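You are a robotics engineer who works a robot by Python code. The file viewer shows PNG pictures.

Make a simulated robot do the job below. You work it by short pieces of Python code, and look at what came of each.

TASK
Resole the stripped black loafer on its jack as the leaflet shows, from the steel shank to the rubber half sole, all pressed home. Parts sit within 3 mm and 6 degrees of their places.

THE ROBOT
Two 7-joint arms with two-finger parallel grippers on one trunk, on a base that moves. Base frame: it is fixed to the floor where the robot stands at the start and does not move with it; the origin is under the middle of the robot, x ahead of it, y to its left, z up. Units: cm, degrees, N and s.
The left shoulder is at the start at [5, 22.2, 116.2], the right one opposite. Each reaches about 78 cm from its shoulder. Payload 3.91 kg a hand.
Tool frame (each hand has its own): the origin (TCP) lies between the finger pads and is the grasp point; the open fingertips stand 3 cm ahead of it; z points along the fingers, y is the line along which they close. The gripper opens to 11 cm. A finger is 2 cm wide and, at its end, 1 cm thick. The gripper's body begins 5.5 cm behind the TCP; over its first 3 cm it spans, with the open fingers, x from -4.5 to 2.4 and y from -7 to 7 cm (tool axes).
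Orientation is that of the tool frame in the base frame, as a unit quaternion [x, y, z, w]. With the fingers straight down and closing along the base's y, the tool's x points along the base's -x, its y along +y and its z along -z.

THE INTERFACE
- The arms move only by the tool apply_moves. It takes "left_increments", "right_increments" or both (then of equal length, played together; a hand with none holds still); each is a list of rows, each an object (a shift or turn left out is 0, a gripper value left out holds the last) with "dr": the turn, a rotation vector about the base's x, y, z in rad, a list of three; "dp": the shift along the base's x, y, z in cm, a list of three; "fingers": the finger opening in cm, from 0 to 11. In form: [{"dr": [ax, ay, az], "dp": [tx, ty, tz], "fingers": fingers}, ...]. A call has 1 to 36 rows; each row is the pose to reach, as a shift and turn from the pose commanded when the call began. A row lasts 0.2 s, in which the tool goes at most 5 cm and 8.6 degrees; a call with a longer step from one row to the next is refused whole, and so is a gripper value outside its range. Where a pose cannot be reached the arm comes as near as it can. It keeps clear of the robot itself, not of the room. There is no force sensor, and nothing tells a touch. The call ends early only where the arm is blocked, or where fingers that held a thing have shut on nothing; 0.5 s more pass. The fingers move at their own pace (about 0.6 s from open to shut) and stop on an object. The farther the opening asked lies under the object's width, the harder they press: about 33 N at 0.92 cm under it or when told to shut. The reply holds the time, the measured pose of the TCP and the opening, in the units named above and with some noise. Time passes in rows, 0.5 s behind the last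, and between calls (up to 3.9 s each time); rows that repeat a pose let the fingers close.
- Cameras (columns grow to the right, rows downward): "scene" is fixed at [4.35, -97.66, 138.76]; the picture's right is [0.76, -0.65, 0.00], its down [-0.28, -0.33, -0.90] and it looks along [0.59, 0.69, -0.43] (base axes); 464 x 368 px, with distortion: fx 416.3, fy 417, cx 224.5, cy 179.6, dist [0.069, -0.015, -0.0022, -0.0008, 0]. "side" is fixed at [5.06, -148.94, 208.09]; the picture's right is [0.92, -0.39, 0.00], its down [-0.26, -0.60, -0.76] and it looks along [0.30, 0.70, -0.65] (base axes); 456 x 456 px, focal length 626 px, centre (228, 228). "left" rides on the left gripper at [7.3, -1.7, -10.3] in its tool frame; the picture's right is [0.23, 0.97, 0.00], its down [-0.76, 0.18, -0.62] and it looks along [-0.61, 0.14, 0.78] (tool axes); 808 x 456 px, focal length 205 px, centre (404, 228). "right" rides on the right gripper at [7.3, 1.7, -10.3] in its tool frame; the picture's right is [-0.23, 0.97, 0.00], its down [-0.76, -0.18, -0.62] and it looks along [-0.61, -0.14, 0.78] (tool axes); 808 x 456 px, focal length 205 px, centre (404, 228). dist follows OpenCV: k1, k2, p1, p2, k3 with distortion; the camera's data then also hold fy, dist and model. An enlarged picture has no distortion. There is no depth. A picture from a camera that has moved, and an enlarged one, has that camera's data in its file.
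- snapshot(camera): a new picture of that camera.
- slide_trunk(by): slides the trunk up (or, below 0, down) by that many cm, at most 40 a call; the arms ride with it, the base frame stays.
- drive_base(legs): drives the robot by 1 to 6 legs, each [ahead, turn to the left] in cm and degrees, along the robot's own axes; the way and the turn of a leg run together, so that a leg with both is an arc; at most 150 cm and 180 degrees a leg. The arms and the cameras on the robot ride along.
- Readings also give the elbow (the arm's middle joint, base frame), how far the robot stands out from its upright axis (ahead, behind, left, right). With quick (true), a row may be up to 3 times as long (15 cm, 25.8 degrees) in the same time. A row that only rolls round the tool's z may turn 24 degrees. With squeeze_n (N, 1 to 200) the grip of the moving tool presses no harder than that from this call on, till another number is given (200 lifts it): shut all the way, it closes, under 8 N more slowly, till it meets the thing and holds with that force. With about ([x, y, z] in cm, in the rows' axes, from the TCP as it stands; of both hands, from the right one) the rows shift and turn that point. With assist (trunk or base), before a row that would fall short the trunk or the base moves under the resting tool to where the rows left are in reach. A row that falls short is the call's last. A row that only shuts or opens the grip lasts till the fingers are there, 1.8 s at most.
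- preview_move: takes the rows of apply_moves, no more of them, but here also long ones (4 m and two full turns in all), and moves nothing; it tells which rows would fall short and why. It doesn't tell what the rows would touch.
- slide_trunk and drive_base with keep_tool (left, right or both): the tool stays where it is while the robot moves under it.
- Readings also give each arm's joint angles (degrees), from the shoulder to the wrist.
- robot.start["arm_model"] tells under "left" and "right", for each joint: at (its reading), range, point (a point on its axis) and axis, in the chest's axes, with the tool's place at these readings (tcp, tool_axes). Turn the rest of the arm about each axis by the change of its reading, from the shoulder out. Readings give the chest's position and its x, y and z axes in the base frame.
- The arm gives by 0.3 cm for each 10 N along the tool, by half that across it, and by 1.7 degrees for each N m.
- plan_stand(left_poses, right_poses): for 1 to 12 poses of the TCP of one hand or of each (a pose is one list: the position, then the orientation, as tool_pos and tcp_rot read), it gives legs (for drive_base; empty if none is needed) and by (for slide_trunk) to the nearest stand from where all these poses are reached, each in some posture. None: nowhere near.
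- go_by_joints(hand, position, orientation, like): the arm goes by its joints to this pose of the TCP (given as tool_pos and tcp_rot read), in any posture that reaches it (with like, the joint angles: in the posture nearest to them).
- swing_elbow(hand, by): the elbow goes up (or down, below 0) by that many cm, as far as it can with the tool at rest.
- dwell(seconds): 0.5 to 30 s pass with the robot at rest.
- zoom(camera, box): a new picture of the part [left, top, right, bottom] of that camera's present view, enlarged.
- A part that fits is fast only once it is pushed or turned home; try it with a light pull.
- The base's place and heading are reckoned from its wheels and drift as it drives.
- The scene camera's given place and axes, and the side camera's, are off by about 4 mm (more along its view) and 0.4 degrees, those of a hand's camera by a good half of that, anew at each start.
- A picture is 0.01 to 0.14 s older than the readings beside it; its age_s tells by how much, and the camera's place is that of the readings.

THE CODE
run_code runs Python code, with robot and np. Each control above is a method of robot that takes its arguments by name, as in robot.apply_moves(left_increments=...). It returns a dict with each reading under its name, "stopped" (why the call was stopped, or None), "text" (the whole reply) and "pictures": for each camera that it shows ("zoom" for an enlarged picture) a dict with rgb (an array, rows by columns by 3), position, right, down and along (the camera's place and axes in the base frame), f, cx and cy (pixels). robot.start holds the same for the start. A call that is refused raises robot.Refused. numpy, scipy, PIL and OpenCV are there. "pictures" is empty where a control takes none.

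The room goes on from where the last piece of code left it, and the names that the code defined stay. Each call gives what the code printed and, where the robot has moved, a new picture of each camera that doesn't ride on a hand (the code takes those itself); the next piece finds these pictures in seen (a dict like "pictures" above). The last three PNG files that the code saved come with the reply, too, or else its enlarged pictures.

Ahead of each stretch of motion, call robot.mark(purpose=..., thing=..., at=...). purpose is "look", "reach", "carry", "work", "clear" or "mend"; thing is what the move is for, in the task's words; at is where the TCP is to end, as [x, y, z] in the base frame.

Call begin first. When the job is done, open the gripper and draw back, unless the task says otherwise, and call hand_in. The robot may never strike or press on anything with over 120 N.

Request:
begin()

```text
The code runs in /workdir/runs/start0.
clock: 0.0
left_tool_pos: [33.83, -4.21, 126.74]
left_tcp_rot: [-0.001, 1.0, 0.0, -0.001]
left_width: 10.99
left_joint angles: [132.6, 3.7, -85.7, 74.3, -49.5, 106.0, -101.7]
left_elbow: [27.19, 22.17, 136.65]
right_tool_pos: [28.95, -36.49, 117.81]
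right_tcp_rot: [0.0, 1.0, -0.001, 0.0]
right_width: 10.99
right_joint angles: [-0.5, 105.1, 34.7, 115.4, -59.6, 112.3, -143.7]
right_elbow: [7.09, -50.74, 124.93]
trunk travel left (down, up): [-40.4, 7.8]
robot x, y, heading: [-0.12, 0.39, -0.0]
stands out: [38.4, 29.3, 29.3, 57.5]
chest position: [0.05, -0.04, 116.19]
chest axes: [[1.0, 0.0, 0.0], [0.0, 1.0, 0.0], [0.0, 0.0, 1.0]]
at 0 s; pictures: scene, side
```

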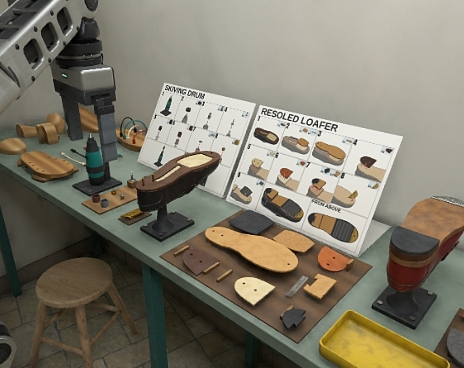

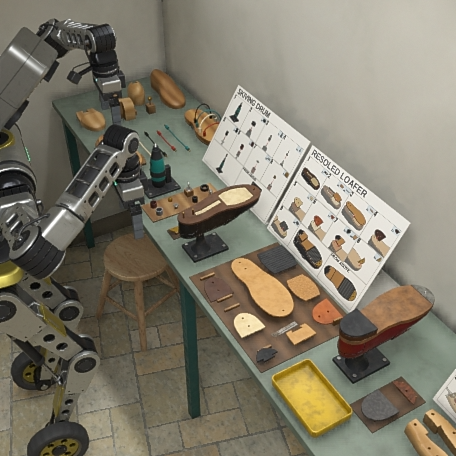

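```python
from PIL import Image
import cv2
print(robot.start.keys())
print(robot.start['text'])
print(robot.start['arm_model'])
def Z(cam,box,name=None):
    r=robot.zoom(camera=cam,box=box)
    p=r['pictures']['zoom']
    if name: Image.fromarray(p['rgb']).save(name)
    return p
p=Z('scene',[225,95,410,260],'a.png'); print(p['rgb'].shape,{k:v for k,v in p.items() if k!='rgb'})
p=Z('scene',[155,195,375,345],'b.png')
p=Z('side',[170,170,280,270],'c.png')
```

```text
dict_keys(['stopped', 'text', 'clock', 'left_tool_pos', 'left_tcp_rot', 'left_width', 'left_joint angles', 'left_elbow', 'right_tool_pos', 'right_tcp_rot', 'right_width', 'right_joint angles', 'right_elbow', 'trunk travel left (down, up)', 'robot x, y, heading', 'stands out', 'chest position', 'chest axes', 'pictures', 'arm_model'])
clock: 0.0
left_tool_pos: [33.83, -4.21, 126.74]
left_tcp_rot: [-0.001, 1.0, 0.0, -0.001]
left_width: 10.99
left_joint angles: [132.6, 3.7, -85.7, 74.3, -49.5, 106.0, -101.7]
left_elbow: [27.19, 22.17, 136.65]
right_tool_pos: [28.95, -36.49, 117.81]
right_tcp_rot: [0.0, 1.0, -0.001, 0.0]
right_width: 10.99
right_joint angles: [-0.5, 105.1, 34.7, 115.4, -59.6, 112.3, -143.7]
right_elbow: [7.09, -50.74, 124.93]
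trunk travel left (down, up): [-40.4, 7.8]
robot x, y, heading: [-0.12, 0.39, -0.0]
stands out: [38.4, 29.3, 29.3, 57.5]
chest position: [0.05, -0.04, 116.19]
chest axes: [[1.0, 0.0, 0.0], [0.0, 1.0, 0.0], [0.0, 0.0, 1.0]]
{'left': {'at': [132.63, 3.68, -85.72, 74.27, -49.47, 106.04, -101.66], 'range': [[-66.0, 170.0], [-23.0, 147.0], [-147.0, 147.0], [2.0, 144.0], [-164.0, 164.0], [-115.0, 115.0], [-172.0, 172.0]], 'point': [[5.0, 15.78, 0.0], [5.0, 22.22, 0.0], [11.56, 22.8, 6.03], [26.84, 22.14, 20.31], [30.06, 14.14, 24.12], [33.9, -4.28, 29.56], [33.9, -4.29, 24.06]], 'axis': [[0.0, -1.0, 0.0], [-0.6773, 0.0, 0.7357], [-0.7342, -0.0642, -0.6759], [0.6789, -0.0744, -0.7305], [-0.1958, 0.9405, -0.2778], [0.979, 0.2037, -0.0004], [0.0001, 0.0016, 1.0]], 'slides': [False, False, False, False, False, False, False], 'tcp': [33.9, -4.31, 10.56], 'tool_axes': [[-1.0, -0.0017, 0.0001], [-0.0017, 1.0, -0.0016], [-0.0001, -0.0016, -1.0]]}, 'right': {'at': [-0.47, 105.14, 34.7, 115.45, -59.65, 112.29, -143.69], 'range': [[-66.0, 170.0], [-23.0, 147.0], [-147.0, 147.0], [2.0, 144.0], [-164.0, 164.0], [-115.0, 115.0], [-172.0, 172.0]], 'point': [[5.0, -15.78, 0.0], [5.0, -22.22, 0.0], [5.02, -30.84, 2.33], [6.72, -50.65, 8.86], [14.3, -47.21, 13.28], [28.9, -36.46, 20.68], [28.9, -36.47, 15.18]], 'axis': [[0.0, -1.0, 0.0], [-1.0, 0.0, 0.0082], [0.0021, -0.9653, 0.2611], [-0.5628, 0.2147, 0.7982], [0.7455, 0.549, 0.3779], [-0.5925, 0.8055, -0.0014], [-0.0003, -0.0019, -1.0]], 'slides': [False, False, False, False, False, False, False], 'tcp': [28.9, -36.49, 1.68], 'tool_axes': [[-1.0, -0.0004, 0.0003], [-0.0004, 1.0, -0.0019], [-0.0003, -0.0019, -1.0]]}}
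(374, 464, 3) {'position': array([  4.35, -97.66, 138.76]), 'right': array([ 0.7624, -0.6472,  0.    ]), 'down': array([-0.276 , -0.3251, -0.9045]), 'along': array([ 0.5854,  0.6896, -0.4264]), 'f': 947.2, 'cx': 22.7, 'cy': 191.3, 'age_s': 0.059}
at 0 s; pictures: a.png, b.png, c.png
```

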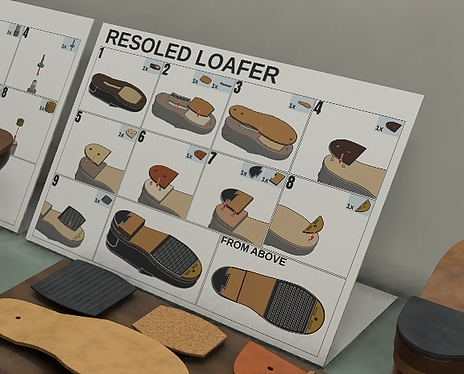

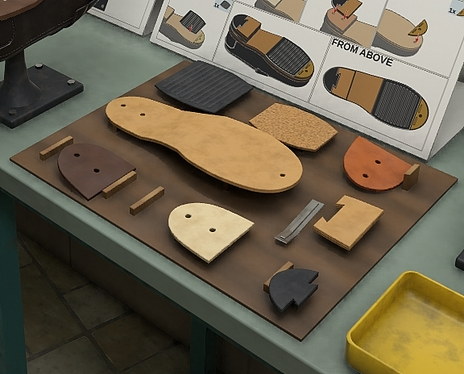

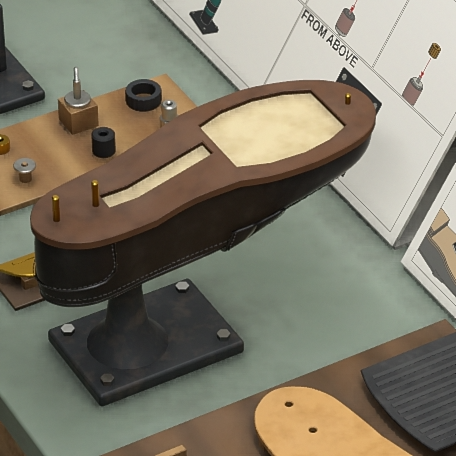

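```python
def mosaic(cam,box,nx,ny,name=None):
    # stitched high-res undistorted picture
    l,t,r,b=box
    ps=[]
    for j in range(ny):
        for i in range(nx):
            ps.append(Z(cam,[l+(r-l)*i/nx-1,t+(b-t)*j/ny-1,l+(r-l)*(i+1)/nx+1,t+(b-t)*(j+1)/ny+1]))
    f=max(p['f'] for p in ps)
    ex=[]
    for p in ps:
        h,w=p['rgb'].shape[:2]; s=f/p['f']
        ex.append((-p['cx']*s,-p['cy']*s,(w-p['cx'])*s,(h-p['cy'])*s))
    ex=np.array(ex); x0,y0=ex[:,0].min(),ex[:,1].min(); W=int(ex[:,2].max()-x0);H=int(ex[:,3].max()-y0)
    out=np.zeros((H,W,3),np.uint8)
    for p in ps:
        s=f/p['f']
        M=np.array([[s,0,-p['cx']*s-x0],[0,s,-p['cy']*s-y0]])
        im=cv2.warpAffine(p['rgb'],M,(W,H),flags=cv2.INTER_CUBIC,borderMode=cv2.BORDER_REPLICATE)
        m=cv2.warpAffine(np.ones(p['rgb'].shape[:2],np.uint8),M,(W,H),flags=cv2.INTER_NEAREST)>0
        out[m]=im[m]
    q=dict(ps[0]); q.update(rgb=out,f=f,cx=-x0,cy=-y0)
    if name: Image.fromarray(out).save(name)
    return q
L1=mosaic('scene',[224,100,408,260],3,3,'a.png')
L2=mosaic('side',[264,140,414,316],2,3,'b.png')
print(L1['rgb'].shape,L1['f'],L2['rgb'].shape,L2['f'])
```

```text
(1098, 1292, 3) 2834.3 (1150, 900, 3) 3709.7
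at 0 s; pictures: a.png, b.png
```

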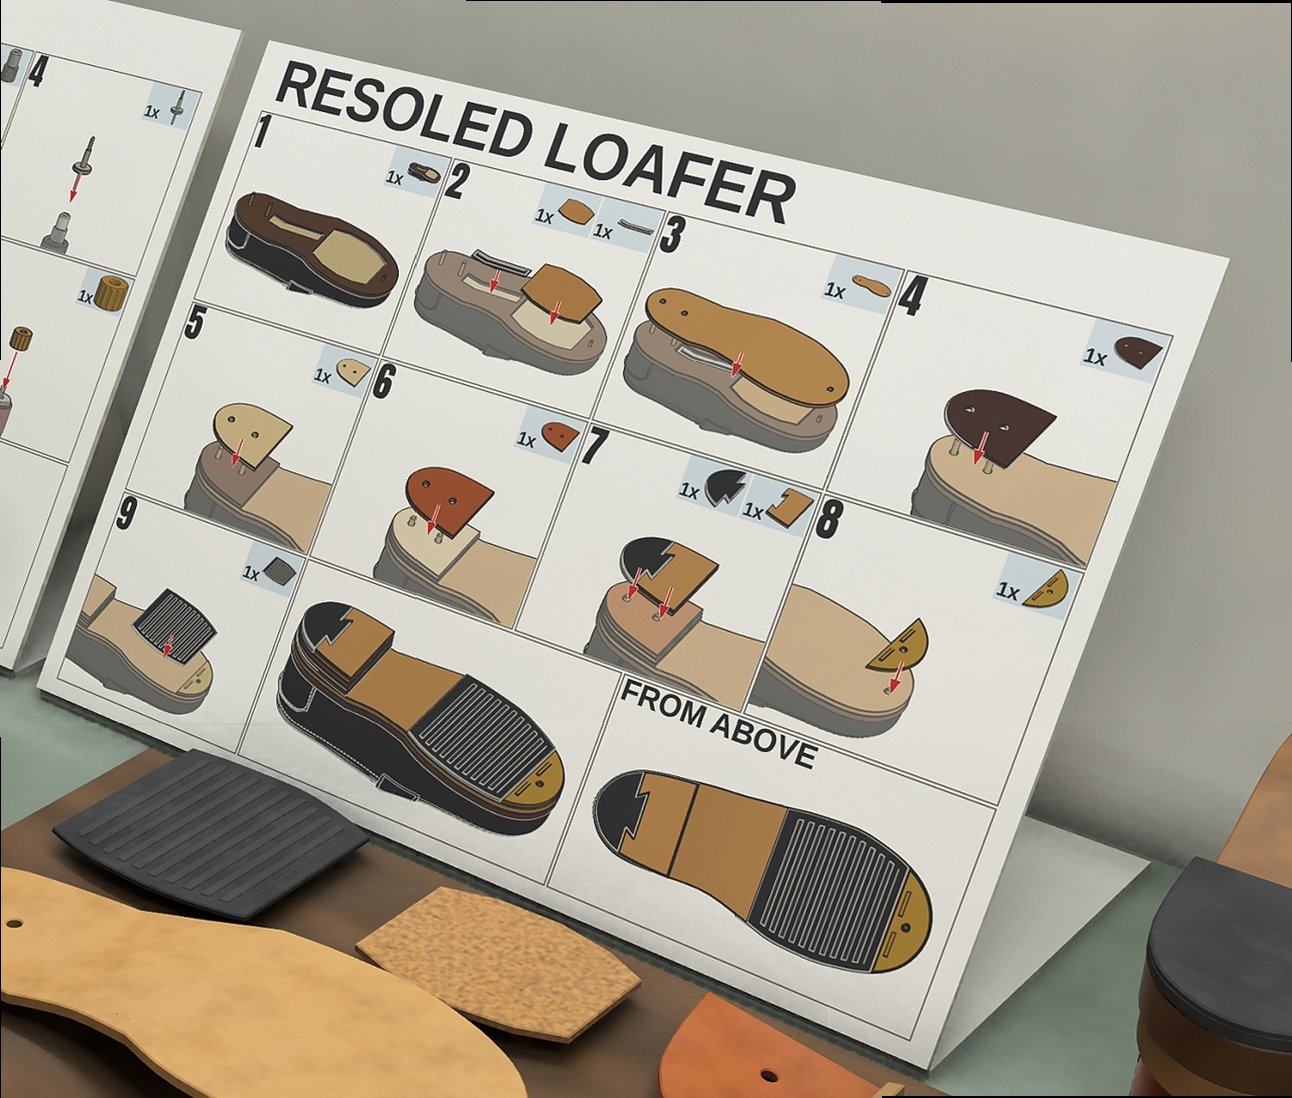

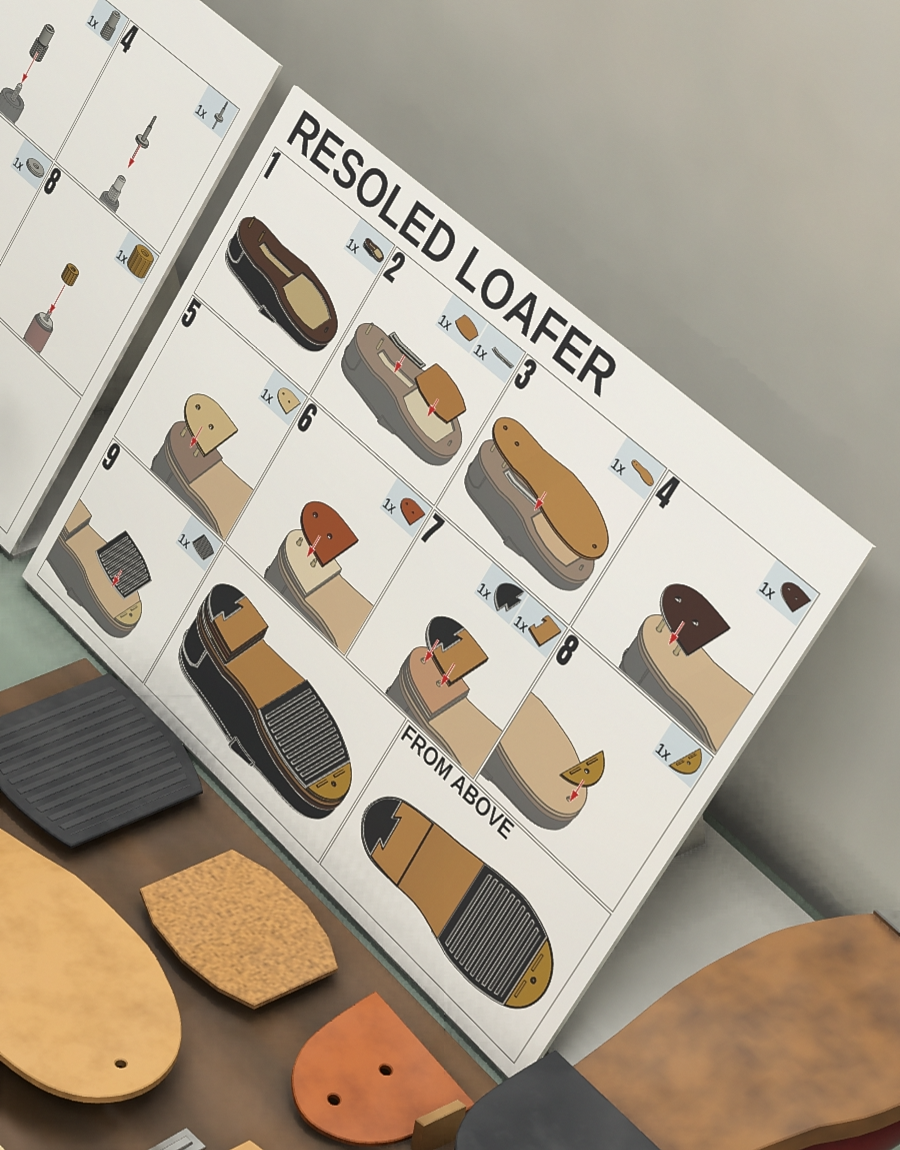

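```python
M1=mosaic('scene',[156,200,378,348],3,3,'a.png')
M2=mosaic('side',[185,236,345,378],3,3,'b.png')
S1=mosaic('scene',[105,135,230,245],2,2,'c.png')
print(M1['rgb'].shape,M2['rgb'].shape,S1['rgb'].shape)
```

```text
(981, 1377, 3) (1237, 1335, 3) (736, 874, 3)
at 0 s; pictures: a.png, b.png, c.png
```

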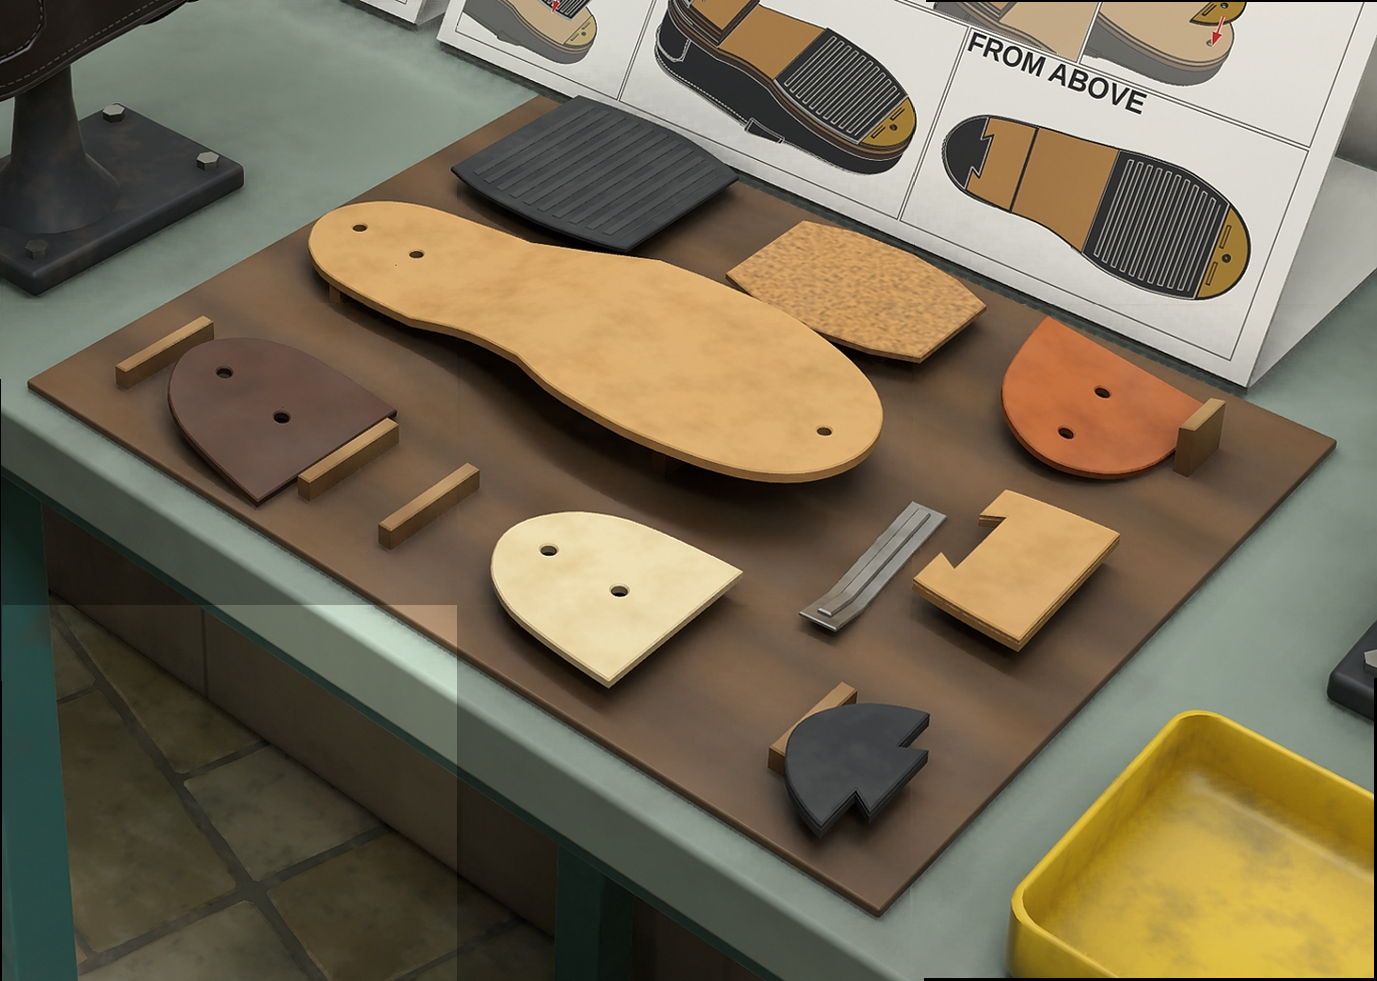

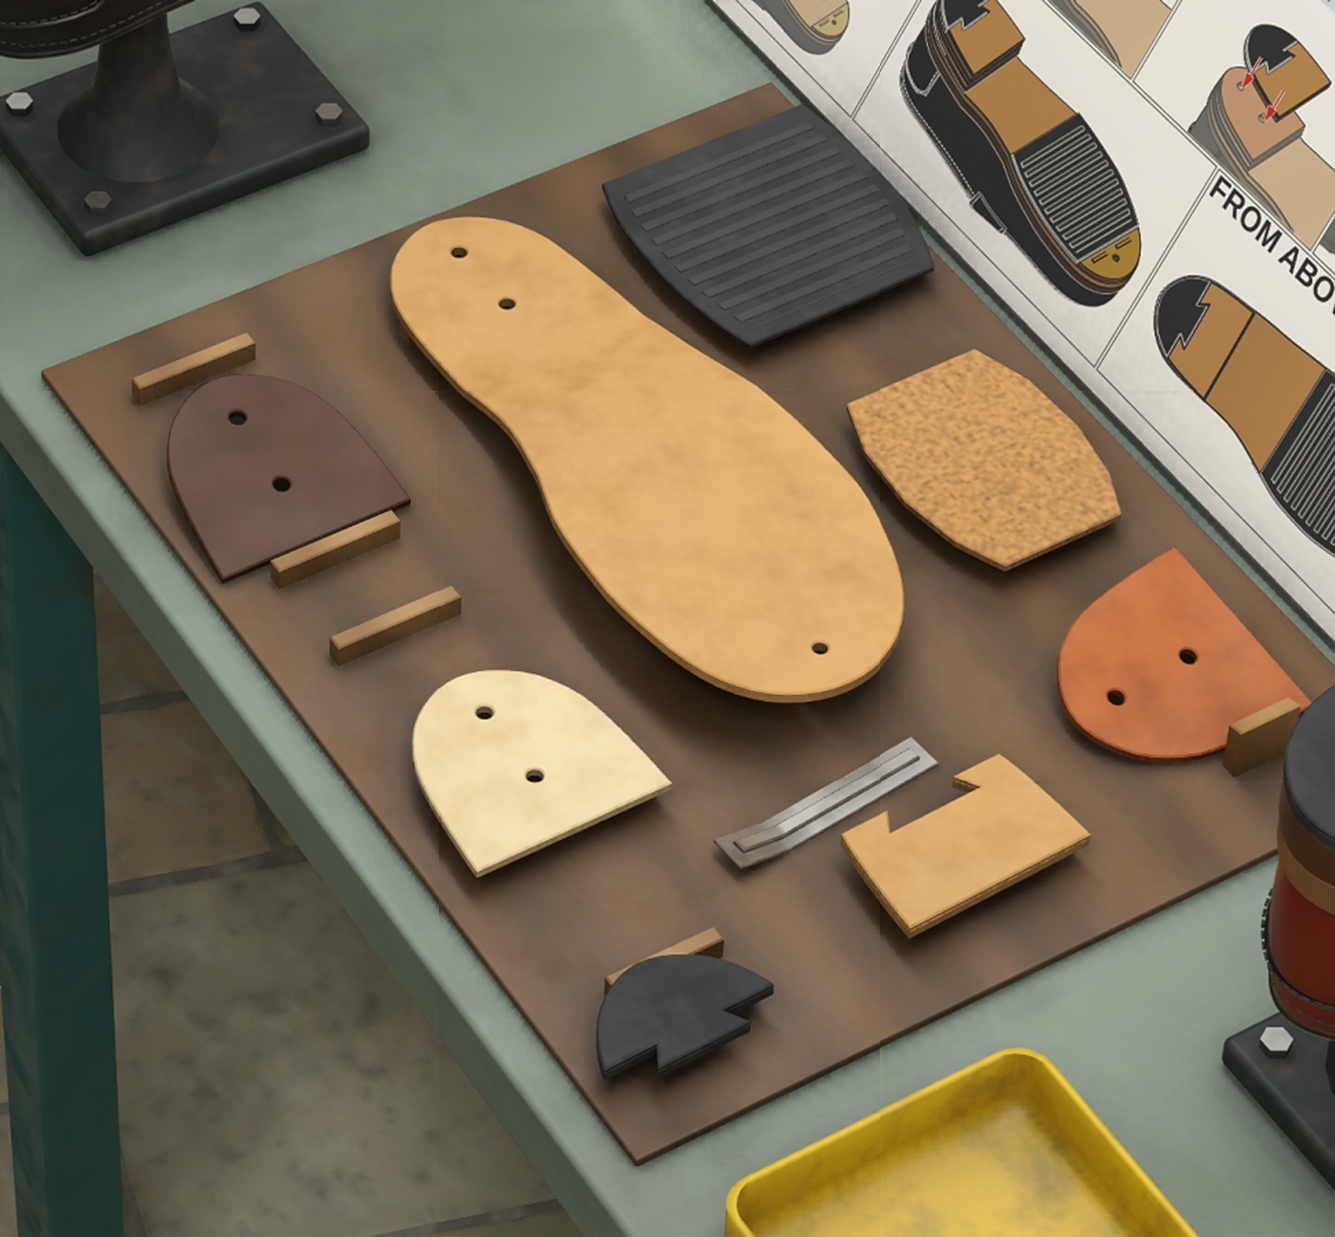

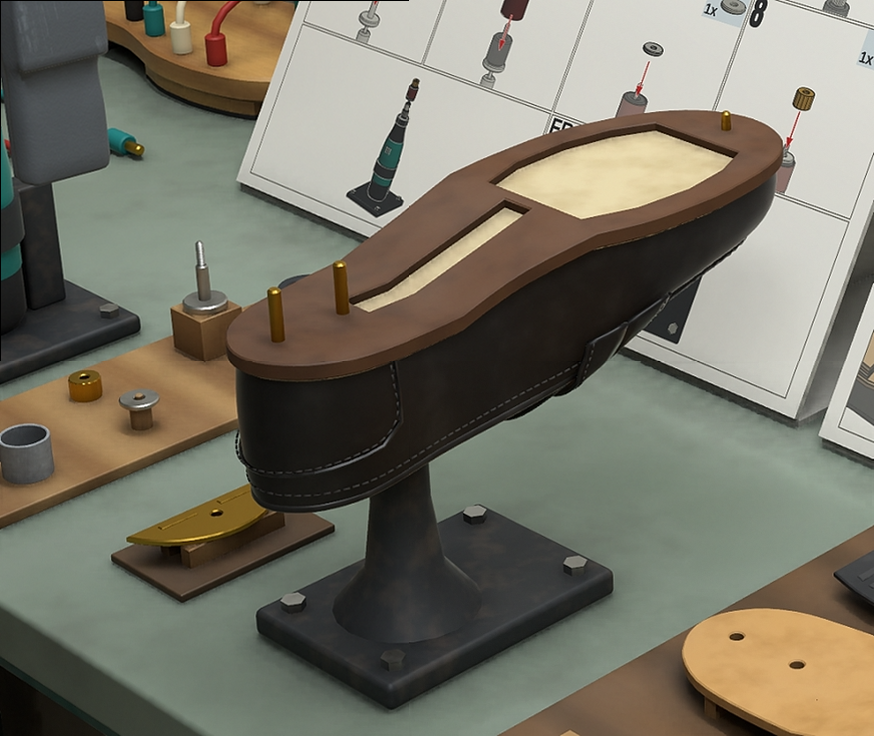

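```python
def snap(cam,name=None):
    p=robot.snapshot(camera=cam)['pictures'][cam]
    if name: Image.fromarray(p['rgb']).save(name)
    return p
R0=snap('right','a.png'); Lh0=snap('left','b.png')
W=mosaic('side',[2,2,454,454],3,3,'c.png')
print({k:v for k,v in R0.items() if k!='rgb'})
print({k:v for k,v in Lh0.items() if k!='rgb'})
```

```text
{'position': array([ 21.53, -34.9 , 128.29]), 'right': array([ 0.2261,  0.9741, -0.0021]), 'down': array([ 0.7618, -0.1756,  0.6236]), 'along': array([ 0.6071, -0.1426, -0.7818]), 'f': 204.7, 'cx': 404.0, 'cy': 228.0, 'age_s': 0.031}
{'position': array([ 26.59,  -6.08, 137.1 ]), 'right': array([-0.23  ,  0.9732, -0.0026]), 'down': array([0.7616, 0.1816, 0.6222]), 'along': array([ 0.606 ,  0.141 , -0.7828]), 'f': 204.7, 'cx': 404.0, 'cy': 228.0, 'age_s': 0.014}
at 0 s; pictures: a.png, b.png, c.png
```

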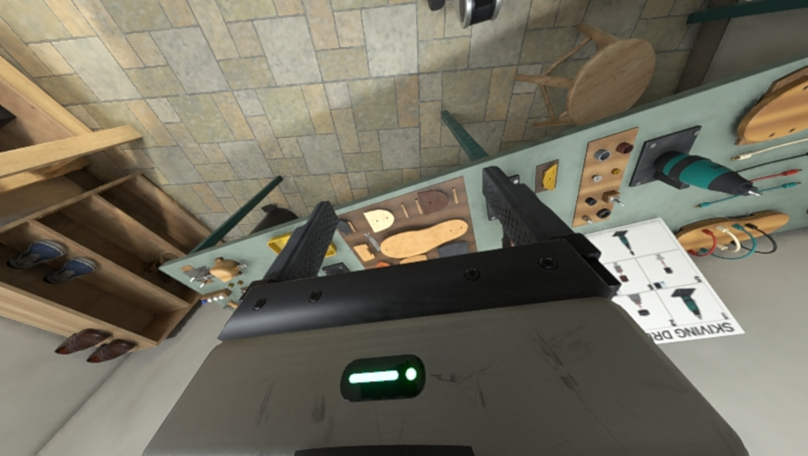

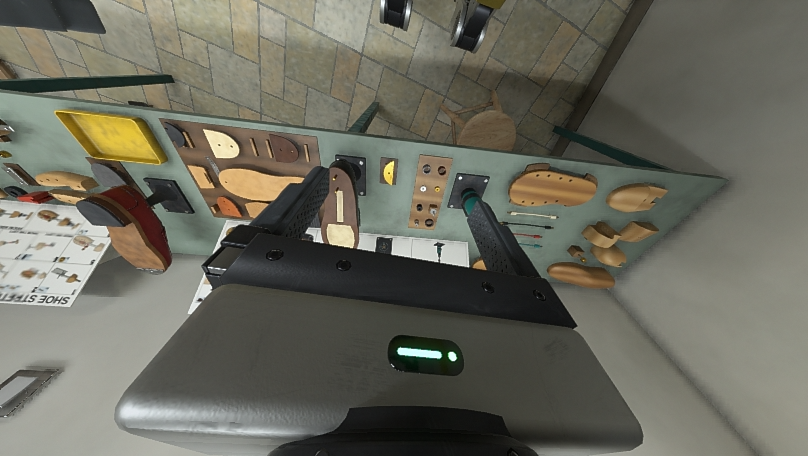

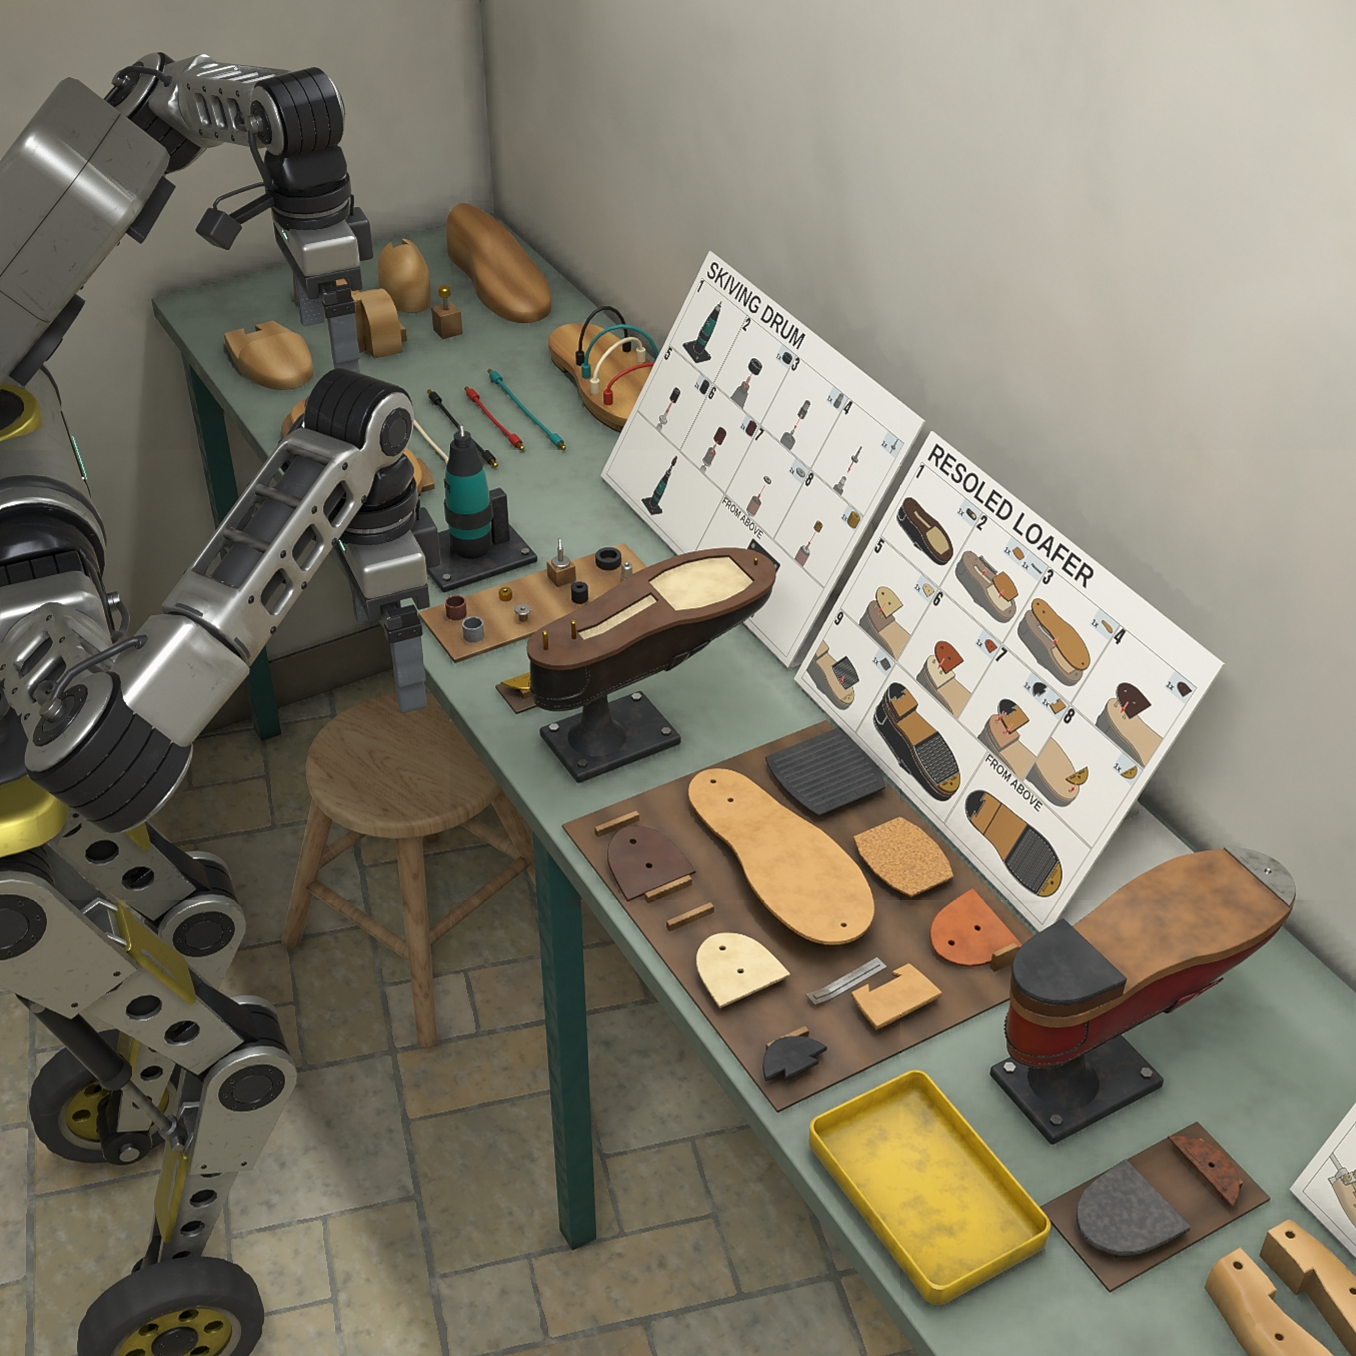

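```python
HL1=mosaic('left',[150,110,410,250],2,2,'a.png')
HR1=mosaic('right',[325,150,575,280],2,2,'b.png')
S2=mosaic('side',[160,175,266,266],2,2,'c.png')
for p in (HL1,HR1,S2): print(p['rgb'].shape,{k:v for k,v in p.items() if k!='rgb'})
```

```text
(884, 1603, 3) {'position': array([ 26.59,  -6.08, 137.1 ]), 'right': array([-0.23  ,  0.9732, -0.0026]), 'down': array([0.7616, 0.1816, 0.6222]), 'along': array([ 0.606 ,  0.141 , -0.7828]), 'f': 1252.8, 'cx': np.float64(1560.9), 'cy': np.float64(736.1), 'age_s': 0.014}
(869, 1603, 3) {'position': array([ 21.53, -34.9 , 128.29]), 'right': array([ 0.2261,  0.9741, -0.0021]), 'down': array([ 0.7618, -0.1756,  0.6236]), 'along': array([ 0.6071, -0.1426, -0.7818]), 'f': 1302.1, 'cx': np.float64(509.0), 'cy': np.float64(517.5), 'age_s': 0.031}
(833, 895, 3) {'position': array([   5.06, -148.94,  208.09]), 'right': array([ 0.9191, -0.3941,  0.    ]), 'down': array([-0.2552, -0.5951, -0.7621]), 'along': array([ 0.3003,  0.7004, -0.6475]), 'f': 5193.6, 'cx': np.float64(572.1), 'cy': np.float64(478.8), 'age_s': 0.055}
at 0 s; pictures: a.png, b.png, c.png
```

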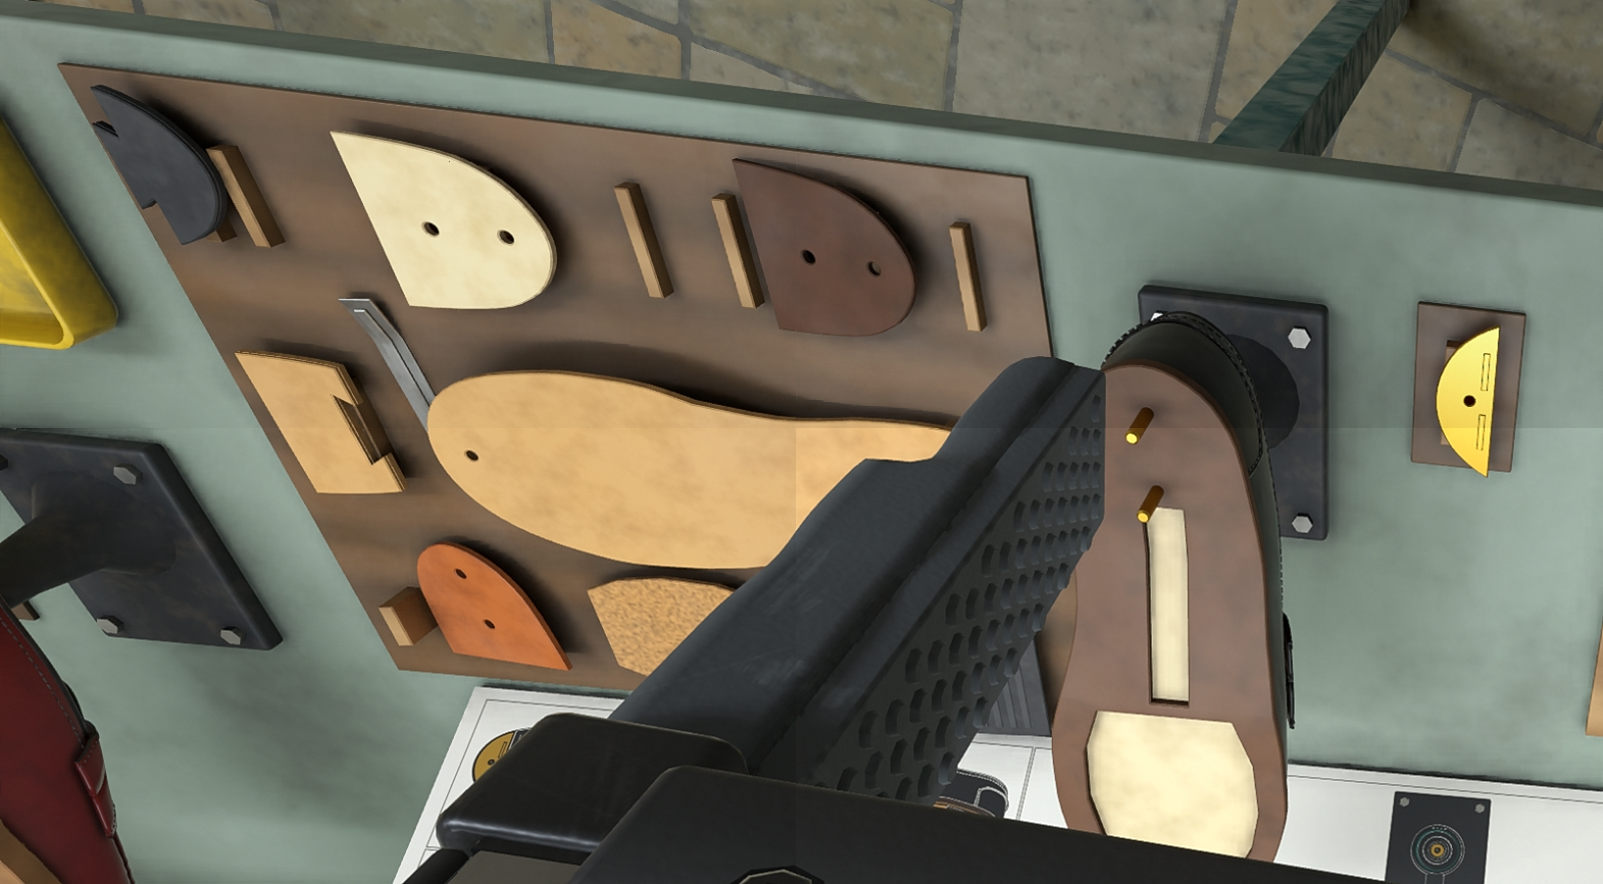

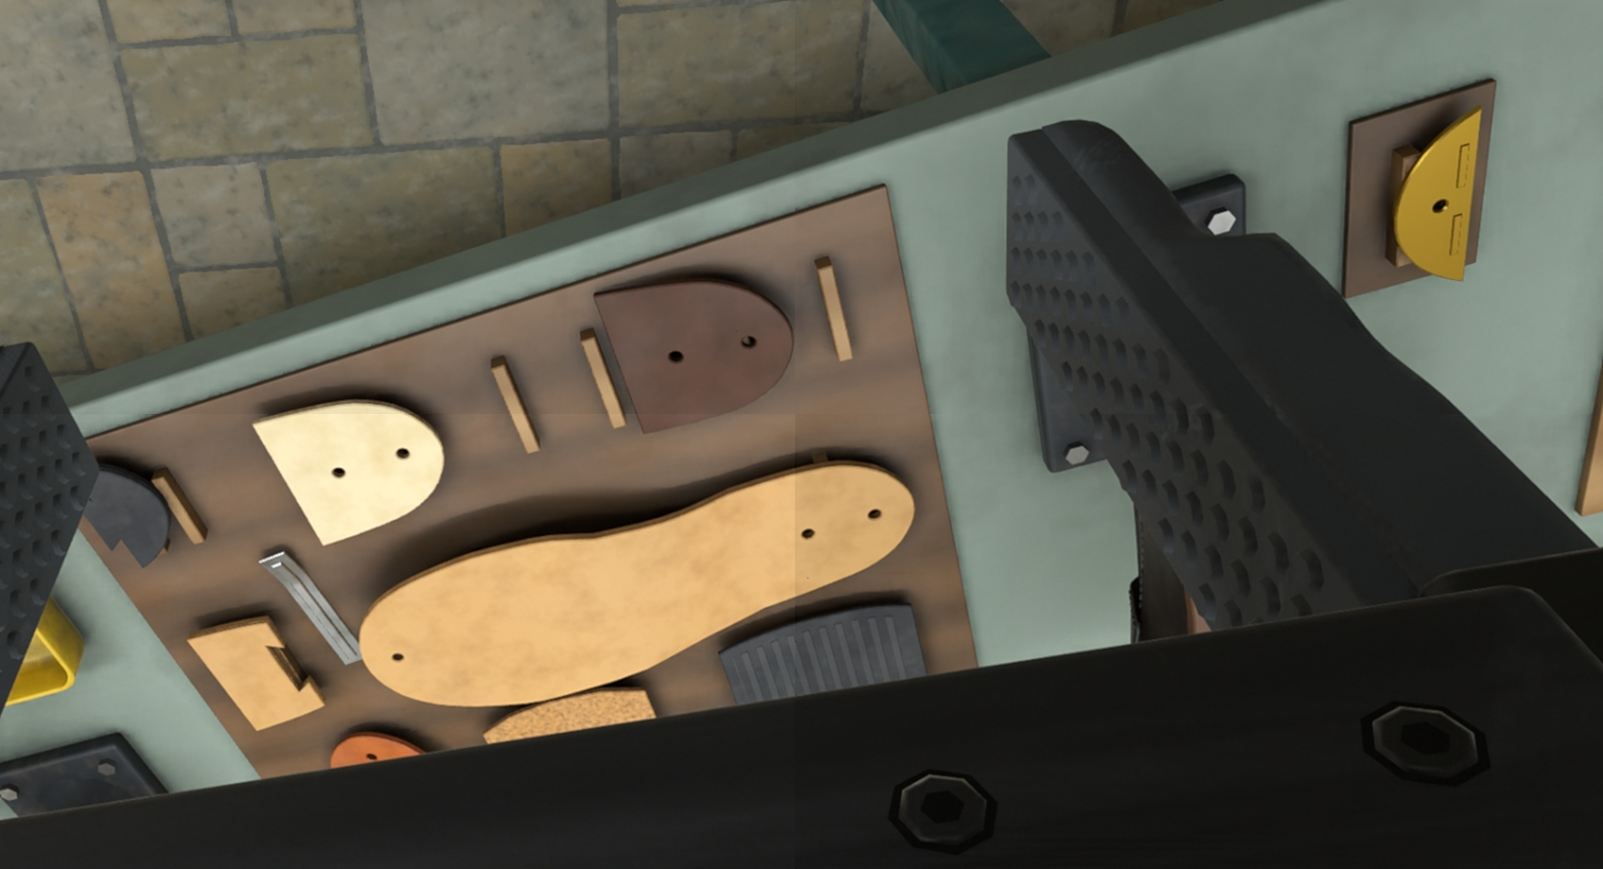

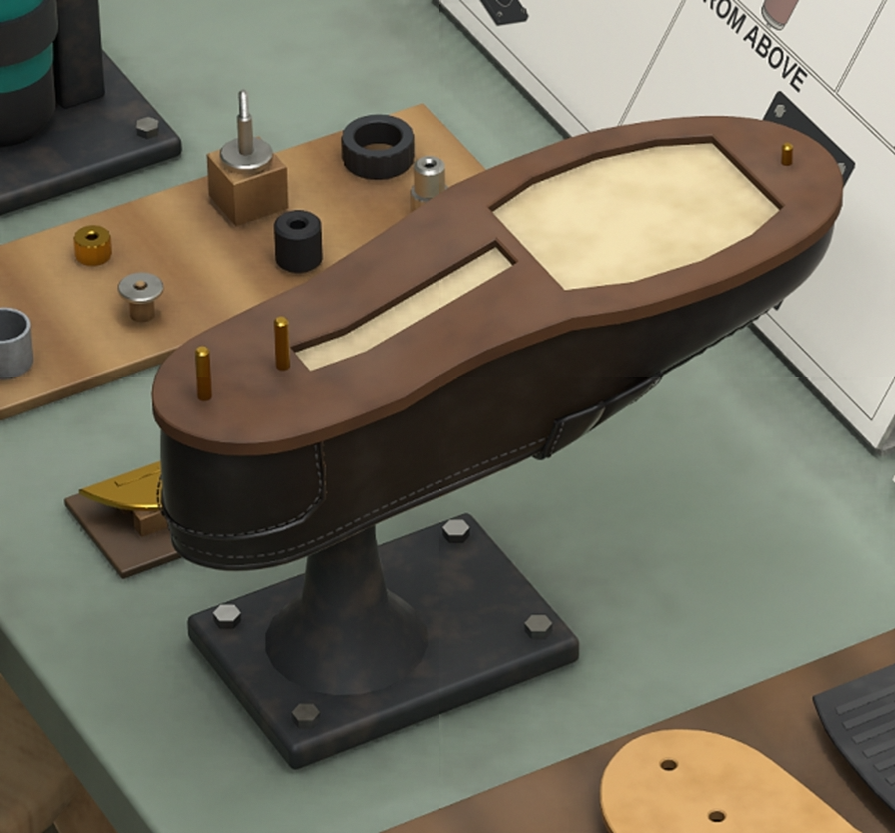

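```python
from scipy.spatial.transform import Rotation as Rot
from scipy.optimize import least_squares
np.set_printoptions(precision=3,suppress=True,linewidth=150)
V={}  # views
def addview(name,p,cam,pose=None):
    p['cam']=cam; p['pose']=pose; V[name]=p; return p
for n,p,c in [('M1',M1,'scene'),('S1',S1,'scene'),('L1',L1,'scene'),('M2',M2,'side'),('S2',S2,'side'),('L2',L2,'side'),('W',W,'side')]: addview(n,p,c)
addview('HL1',HL1,'left','l0'); addview('HR1',HR1,'right','r0')
CAL={c:np.zeros(6) for c in ['scene','side','left','right']}
PCAL={}
def campose(p,cal=None,pcal=None):
    cal=CAL if cal is None else cal; pcal=PCAL if pcal is None else pcal
    if 'R0' not in p:
        R=np.array([p['right'],p['down'],p['along']]).T
        u,s,vt=np.linalg.svd(R); p['R0']=u@vt
    R=p['R0']; d=cal[p['cam']]+pcal.get(p.get('pose'),0)
    return np.array(p['position'])+R@d[:3], R@Rot.from_rotvec(d[3:]).as_matrix()
def proj(p,X,cal=None,pcal=None):
    C,R=campose(p,cal,pcal); Y=(np.asarray(X,float)-C)@R
    return np.stack([p['f']*Y[...,0]/Y[...,2]+p['cx'],p['f']*Y[...,1]/Y[...,2]+p['cy']],-1)
def ray(p,uv):
    C,R=campose(p); uv=np.asarray(uv,float)
    d=np.stack([(uv[...,0]-p['cx'])/p['f'],(uv[...,1]-p['cy'])/p['f'],np.ones(uv.shape[:-1])],-1)@R.T
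    return C,d/np.linalg.norm(d,axis=-1,keepdims=True)
def onz(p,uv,z):
    C,d=ray(p,uv); return C+d*((z-C[2])/d[...,2])[...,None]
def tri(obs,verbose=False):
    A=np.zeros((3,3));b=np.zeros(3)
    for v,uv in obs.items():
        C,d=ray(V[v],uv); M=np.eye(3)-np.outer(d,d); A+=M;b+=M@C
    X=np.linalg.solve(A,b)
    r=least_squares(lambda X:np.concatenate([proj(V[v],X)-uv for v,uv in obs.items()]),X)
    if verbose: print('   res',r.fun.round(1))
    return r.x
OBS={
'matFL':{'M1':(28,383),'M2':(42,372),'HL1':(1028,178),'HR1':(886,186)},
'matFR':{'M1':(879,910),'M2':(637,1160),'HL1':(59,65)},
'matBR':{'M1':(1336,440),'HL1':(398,669)},
'matBL':{'M1':(540,96),'M2':(772,85)},
's1':{'M1':(359.5,228),'M2':(459,252),'HR1':(874.5,514)},
's2':{'M1':(416.5,254.5),'M2':(507,303.5),'HR1':(808,533.5)},
's3':{'M1':(824,431),'M2':(820,648),'HR1':(398,657),'HL1':(471.5,455.5)},
'b1':{'M1':(224,372.5),'M2':(237,417),'HR1':(749,342),'HL1':(874.5,268.5)},
'b2':{'M1':(281.5,417),'M2':(281.5,484),'HR1':(676,356),'HL1':(809,257)},
'c1':{'M1':(548.5,550),'M2':(484.5,712.5),'HR1':(402.5,453),'HL1':(507,237)},
'c2':{'M1':(619.5,590.5),'M2':(534.5,775),'HR1':(338.5,472),'HL1':(431.5,229)},
'o1':{'M1':(1066.5,433),'M2':(1116,697),'HR1':(372,757),'HL1':(461,573.5)},
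'o2':{'M1':(1102.5,392),'M2':(1187.5,656),'HL1':(489.5,624)},
'tp':{'S1':(217,513),'HL1':(1469,401),'HR1':(1440,206)},
'p1':{'S1':(275,290),'S2':(202,351),'HL1':(1132,437)},
'p2':{'S1':(339.5,264),'S2':(281,321),'HL1':(1142.5,517)},
'p3':{'S1':(726,113),'S2':(787,147)},
'boltNL':{'S1':(293,600),'S2':(227,614),'HL1':(1299,338),'HR1':(1221,222),'M2':(19,102)},
'boltFL':{'S1':(474,512),'S2':(456,527),'HL1':(1302,524),'M1':(113,110),'M2':(247,17)},
'boltFR':{'S1':(574,563),'S2':(538,623),'HR1':(1076,454),'M1':(207,158),'M2':(329,111)},
'boltNR':{'S1':(392,657),'S2':(306,712),'M2':(98,201)},
}
def BA(verbose=True):
    global PT
    names=[n for n in OBS if len(OBS[n])>1]; cams=list(CAL)
    poses=sorted({V[v]['pose'] for n in names for v in OBS[n] if V[v]['pose']})
    x0=np.concatenate([CAL[c] for c in cams]+[PCAL.get(q,np.zeros(6)) for q in poses]+[tri(OBS[n]) for n in names])
    d=np.radians
    sig={'scene':[.3,.3,.6]+[d(.3)]*3,'side':[.3,.3,.6]+[d(.3)]*3,'left':[.17,.17,.3]+[d(.17)]*3,'right':[.17,.17,.3]+[d(.17)]*3}
    ps=np.array([.03]*3+[d(.06)]*3)
    byv={}
    for i,n in enumerate(names):
        for v,uv in OBS[n].items(): byv.setdefault(v,[]).append((i,uv))
    def un(x):
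        cal={c:x[6*i:6*i+6] for i,c in enumerate(cams)}; k=6*len(cams)
        pc={q:x[k+6*i:k+6*i+6] for i,q in enumerate(poses)}; k+=6*len(poses)
        return cal,pc,x[k:].reshape(-1,3)
    def fun(x):
        cal,pc,P=un(x); r=[]
        for v,l in byv.items():
            r.append(((proj(V[v],P[[i for i,_ in l]],cal,pc)-np.array([uv for _,uv in l]))/V[v].get('sig',0.8)).ravel())
        r+=[cal[c]/np.array(sig[c]) for c in cams]+[pc[q]/ps for q in poses]
        for f in EXTRA: r.append(f(cal,pc,dict(zip(names,P))))
        return np.concatenate(r)
    s=least_squares(fun,x0,x_scale='jac',loss='soft_l1',f_scale=2)
    cal,pc,P=un(s.x); CAL.update(cal); PCAL.update(pc); PT=dict(zip(names,P))
    cov=np.linalg.inv(s.jac.T@s.jac); sd=np.sqrt(np.diag(cov))[-3*len(names):].reshape(-1,3)
    if verbose:
        for c in cams: print(c,CAL[c][:3],np.degrees(CAL[c][3:]))
        for q in poses: print(q,PCAL[q][:3],np.degrees(PCAL[q][3:]))
        for n,X,e in zip(names,P,sd): print(n,X,'sd',e.round(2),{v:float(np.linalg.norm(proj(V[v],X)-uv).round(1)) for v,uv in OBS[n].items()})
EXTRA=[]
BA()
```

```text
scene [-0.097  0.022 -0.491] [0.055 0.438 0.057]
side [0.169 0.049 0.29 ] [ 0.195  0.047 -0.06 ]
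left [-0.026  0.043 -0.333] [ 0.112 -0.072 -0.063]
right [ 0.055 -0.05   0.218] [-0.055  0.004 -0.051]
l0 [-0.001  0.001 -0.003] [ 0.013 -0.009 -0.008]
r0 [ 0.002 -0.002  0.002] [-0.007  0.001 -0.006]
matFL [ 46.113 -25.469  79.998] sd [0.22 0.16 0.3 ] {'M1': 0.4, 'M2': 0.4, 'HL1': 0.5, 'HR1': 0.6}
matFR [ 50.751 -64.168  80.099] sd [0.22 0.21 0.28] {'M1': 0.3, 'M2': 0.2, 'HL1': 0.2}
matBR [ 81.078 -60.554  80.211] sd [0.3  0.22 0.31] {'M1': 0.0, 'HL1': 0.0}
matBL [ 76.492 -21.945  80.079] sd [0.3  0.23 0.34] {'M1': 0.7, 'M2': 0.6}
s1 [ 61.402 -27.069  81.523] sd [0.25 0.18 0.3 ] {'M1': 0.1, 'M2': 0.1, 'HR1': 0.0}
s2 [ 61.894 -30.127  81.51 ] sd [0.25 0.18 0.3 ] {'M1': 0.3, 'M2': 0.2, 'HR1': 0.1}
s3 [ 63.824 -50.267  83.148] sd [0.24 0.19 0.28] {'M1': 0.5, 'M2': 0.4, 'HR1': 0.3, 'HL1': 0.3}
b1 [ 51.021 -31.627  81.535] sd [0.22 0.16 0.29] {'M1': 0.2, 'M2': 0.2, 'HR1': 0.4, 'HL1': 0.2}
b2 [ 51.408 -34.658  80.966] sd [0.22 0.17 0.29] {'M1': 0.4, 'M2': 0.1, 'HR1': 0.3, 'HL1': 0.0}
c1 [ 53.357 -47.133  81.426] sd [0.22 0.18 0.28] {'M1': 0.6, 'M2': 0.4, 'HR1': 0.5, 'HL1': 0.3}
c2 [ 53.73  -50.21   81.442] sd [0.22 0.18 0.28] {'M1': 0.2, 'M2': 0.1, 'HR1': 0.5, 'HL1': 0.2}
o1 [ 72.666 -54.422  81.151] sd [0.27 0.2  0.3 ] {'M1': 0.6, 'M2': 0.5, 'HR1': 0.3, 'HL1': 0.1}
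o2 [ 75.686 -53.82   81.221] sd [0.28 0.21 0.3 ] {'M1': 0.5, 'M2': 0.4, 'HL1': 0.2}
tp [51.059 -5.021 81.355] sd [0.24 0.19 0.33] {'S1': 0.3, 'HL1': 0.2, 'HR1': 0.3}
p1 [ 48.399 -16.556  96.64 ] sd [0.21 0.15 0.26] {'S1': 1.0, 'S2': 0.4, 'HL1': 0.6}
p2 [ 51.462 -16.094  96.651] sd [0.22 0.16 0.26] {'S1': 0.6, 'S2': 0.5, 'HL1': 0.4}
p3 [ 71.512 -14.258  97.033] sd [0.28 0.21 0.29] {'S1': 0.1, 'S2': 0.1}
boltNL [ 49.88  -13.137  81.31 ] sd [0.23 0.17 0.31] {'S1': 0.1, 'S2': 0.2, 'HL1': 0.5, 'HR1': 0.4, 'M2': 0.6}
boltFL [ 59.404 -11.995  81.351] sd [0.25 0.18 0.32] {'S1': 0.5, 'S2': 0.8, 'HL1': 0.3, 'M1': 0.3, 'M2': 0.9}
boltFR [ 60.125 -18.156  81.359] sd [0.25 0.18 0.31] {'S1': 0.8, 'S2': 0.6, 'HR1': 0.9, 'M1': 0.2, 'M2': 0.6}
boltNR [ 50.663 -19.161  81.217] sd [0.23 0.21 0.32] {'S1': 0.4, 'S2': 0.7, 'M2': 1.0}
at 0 s; pictures: none, as the robot has not moved
```

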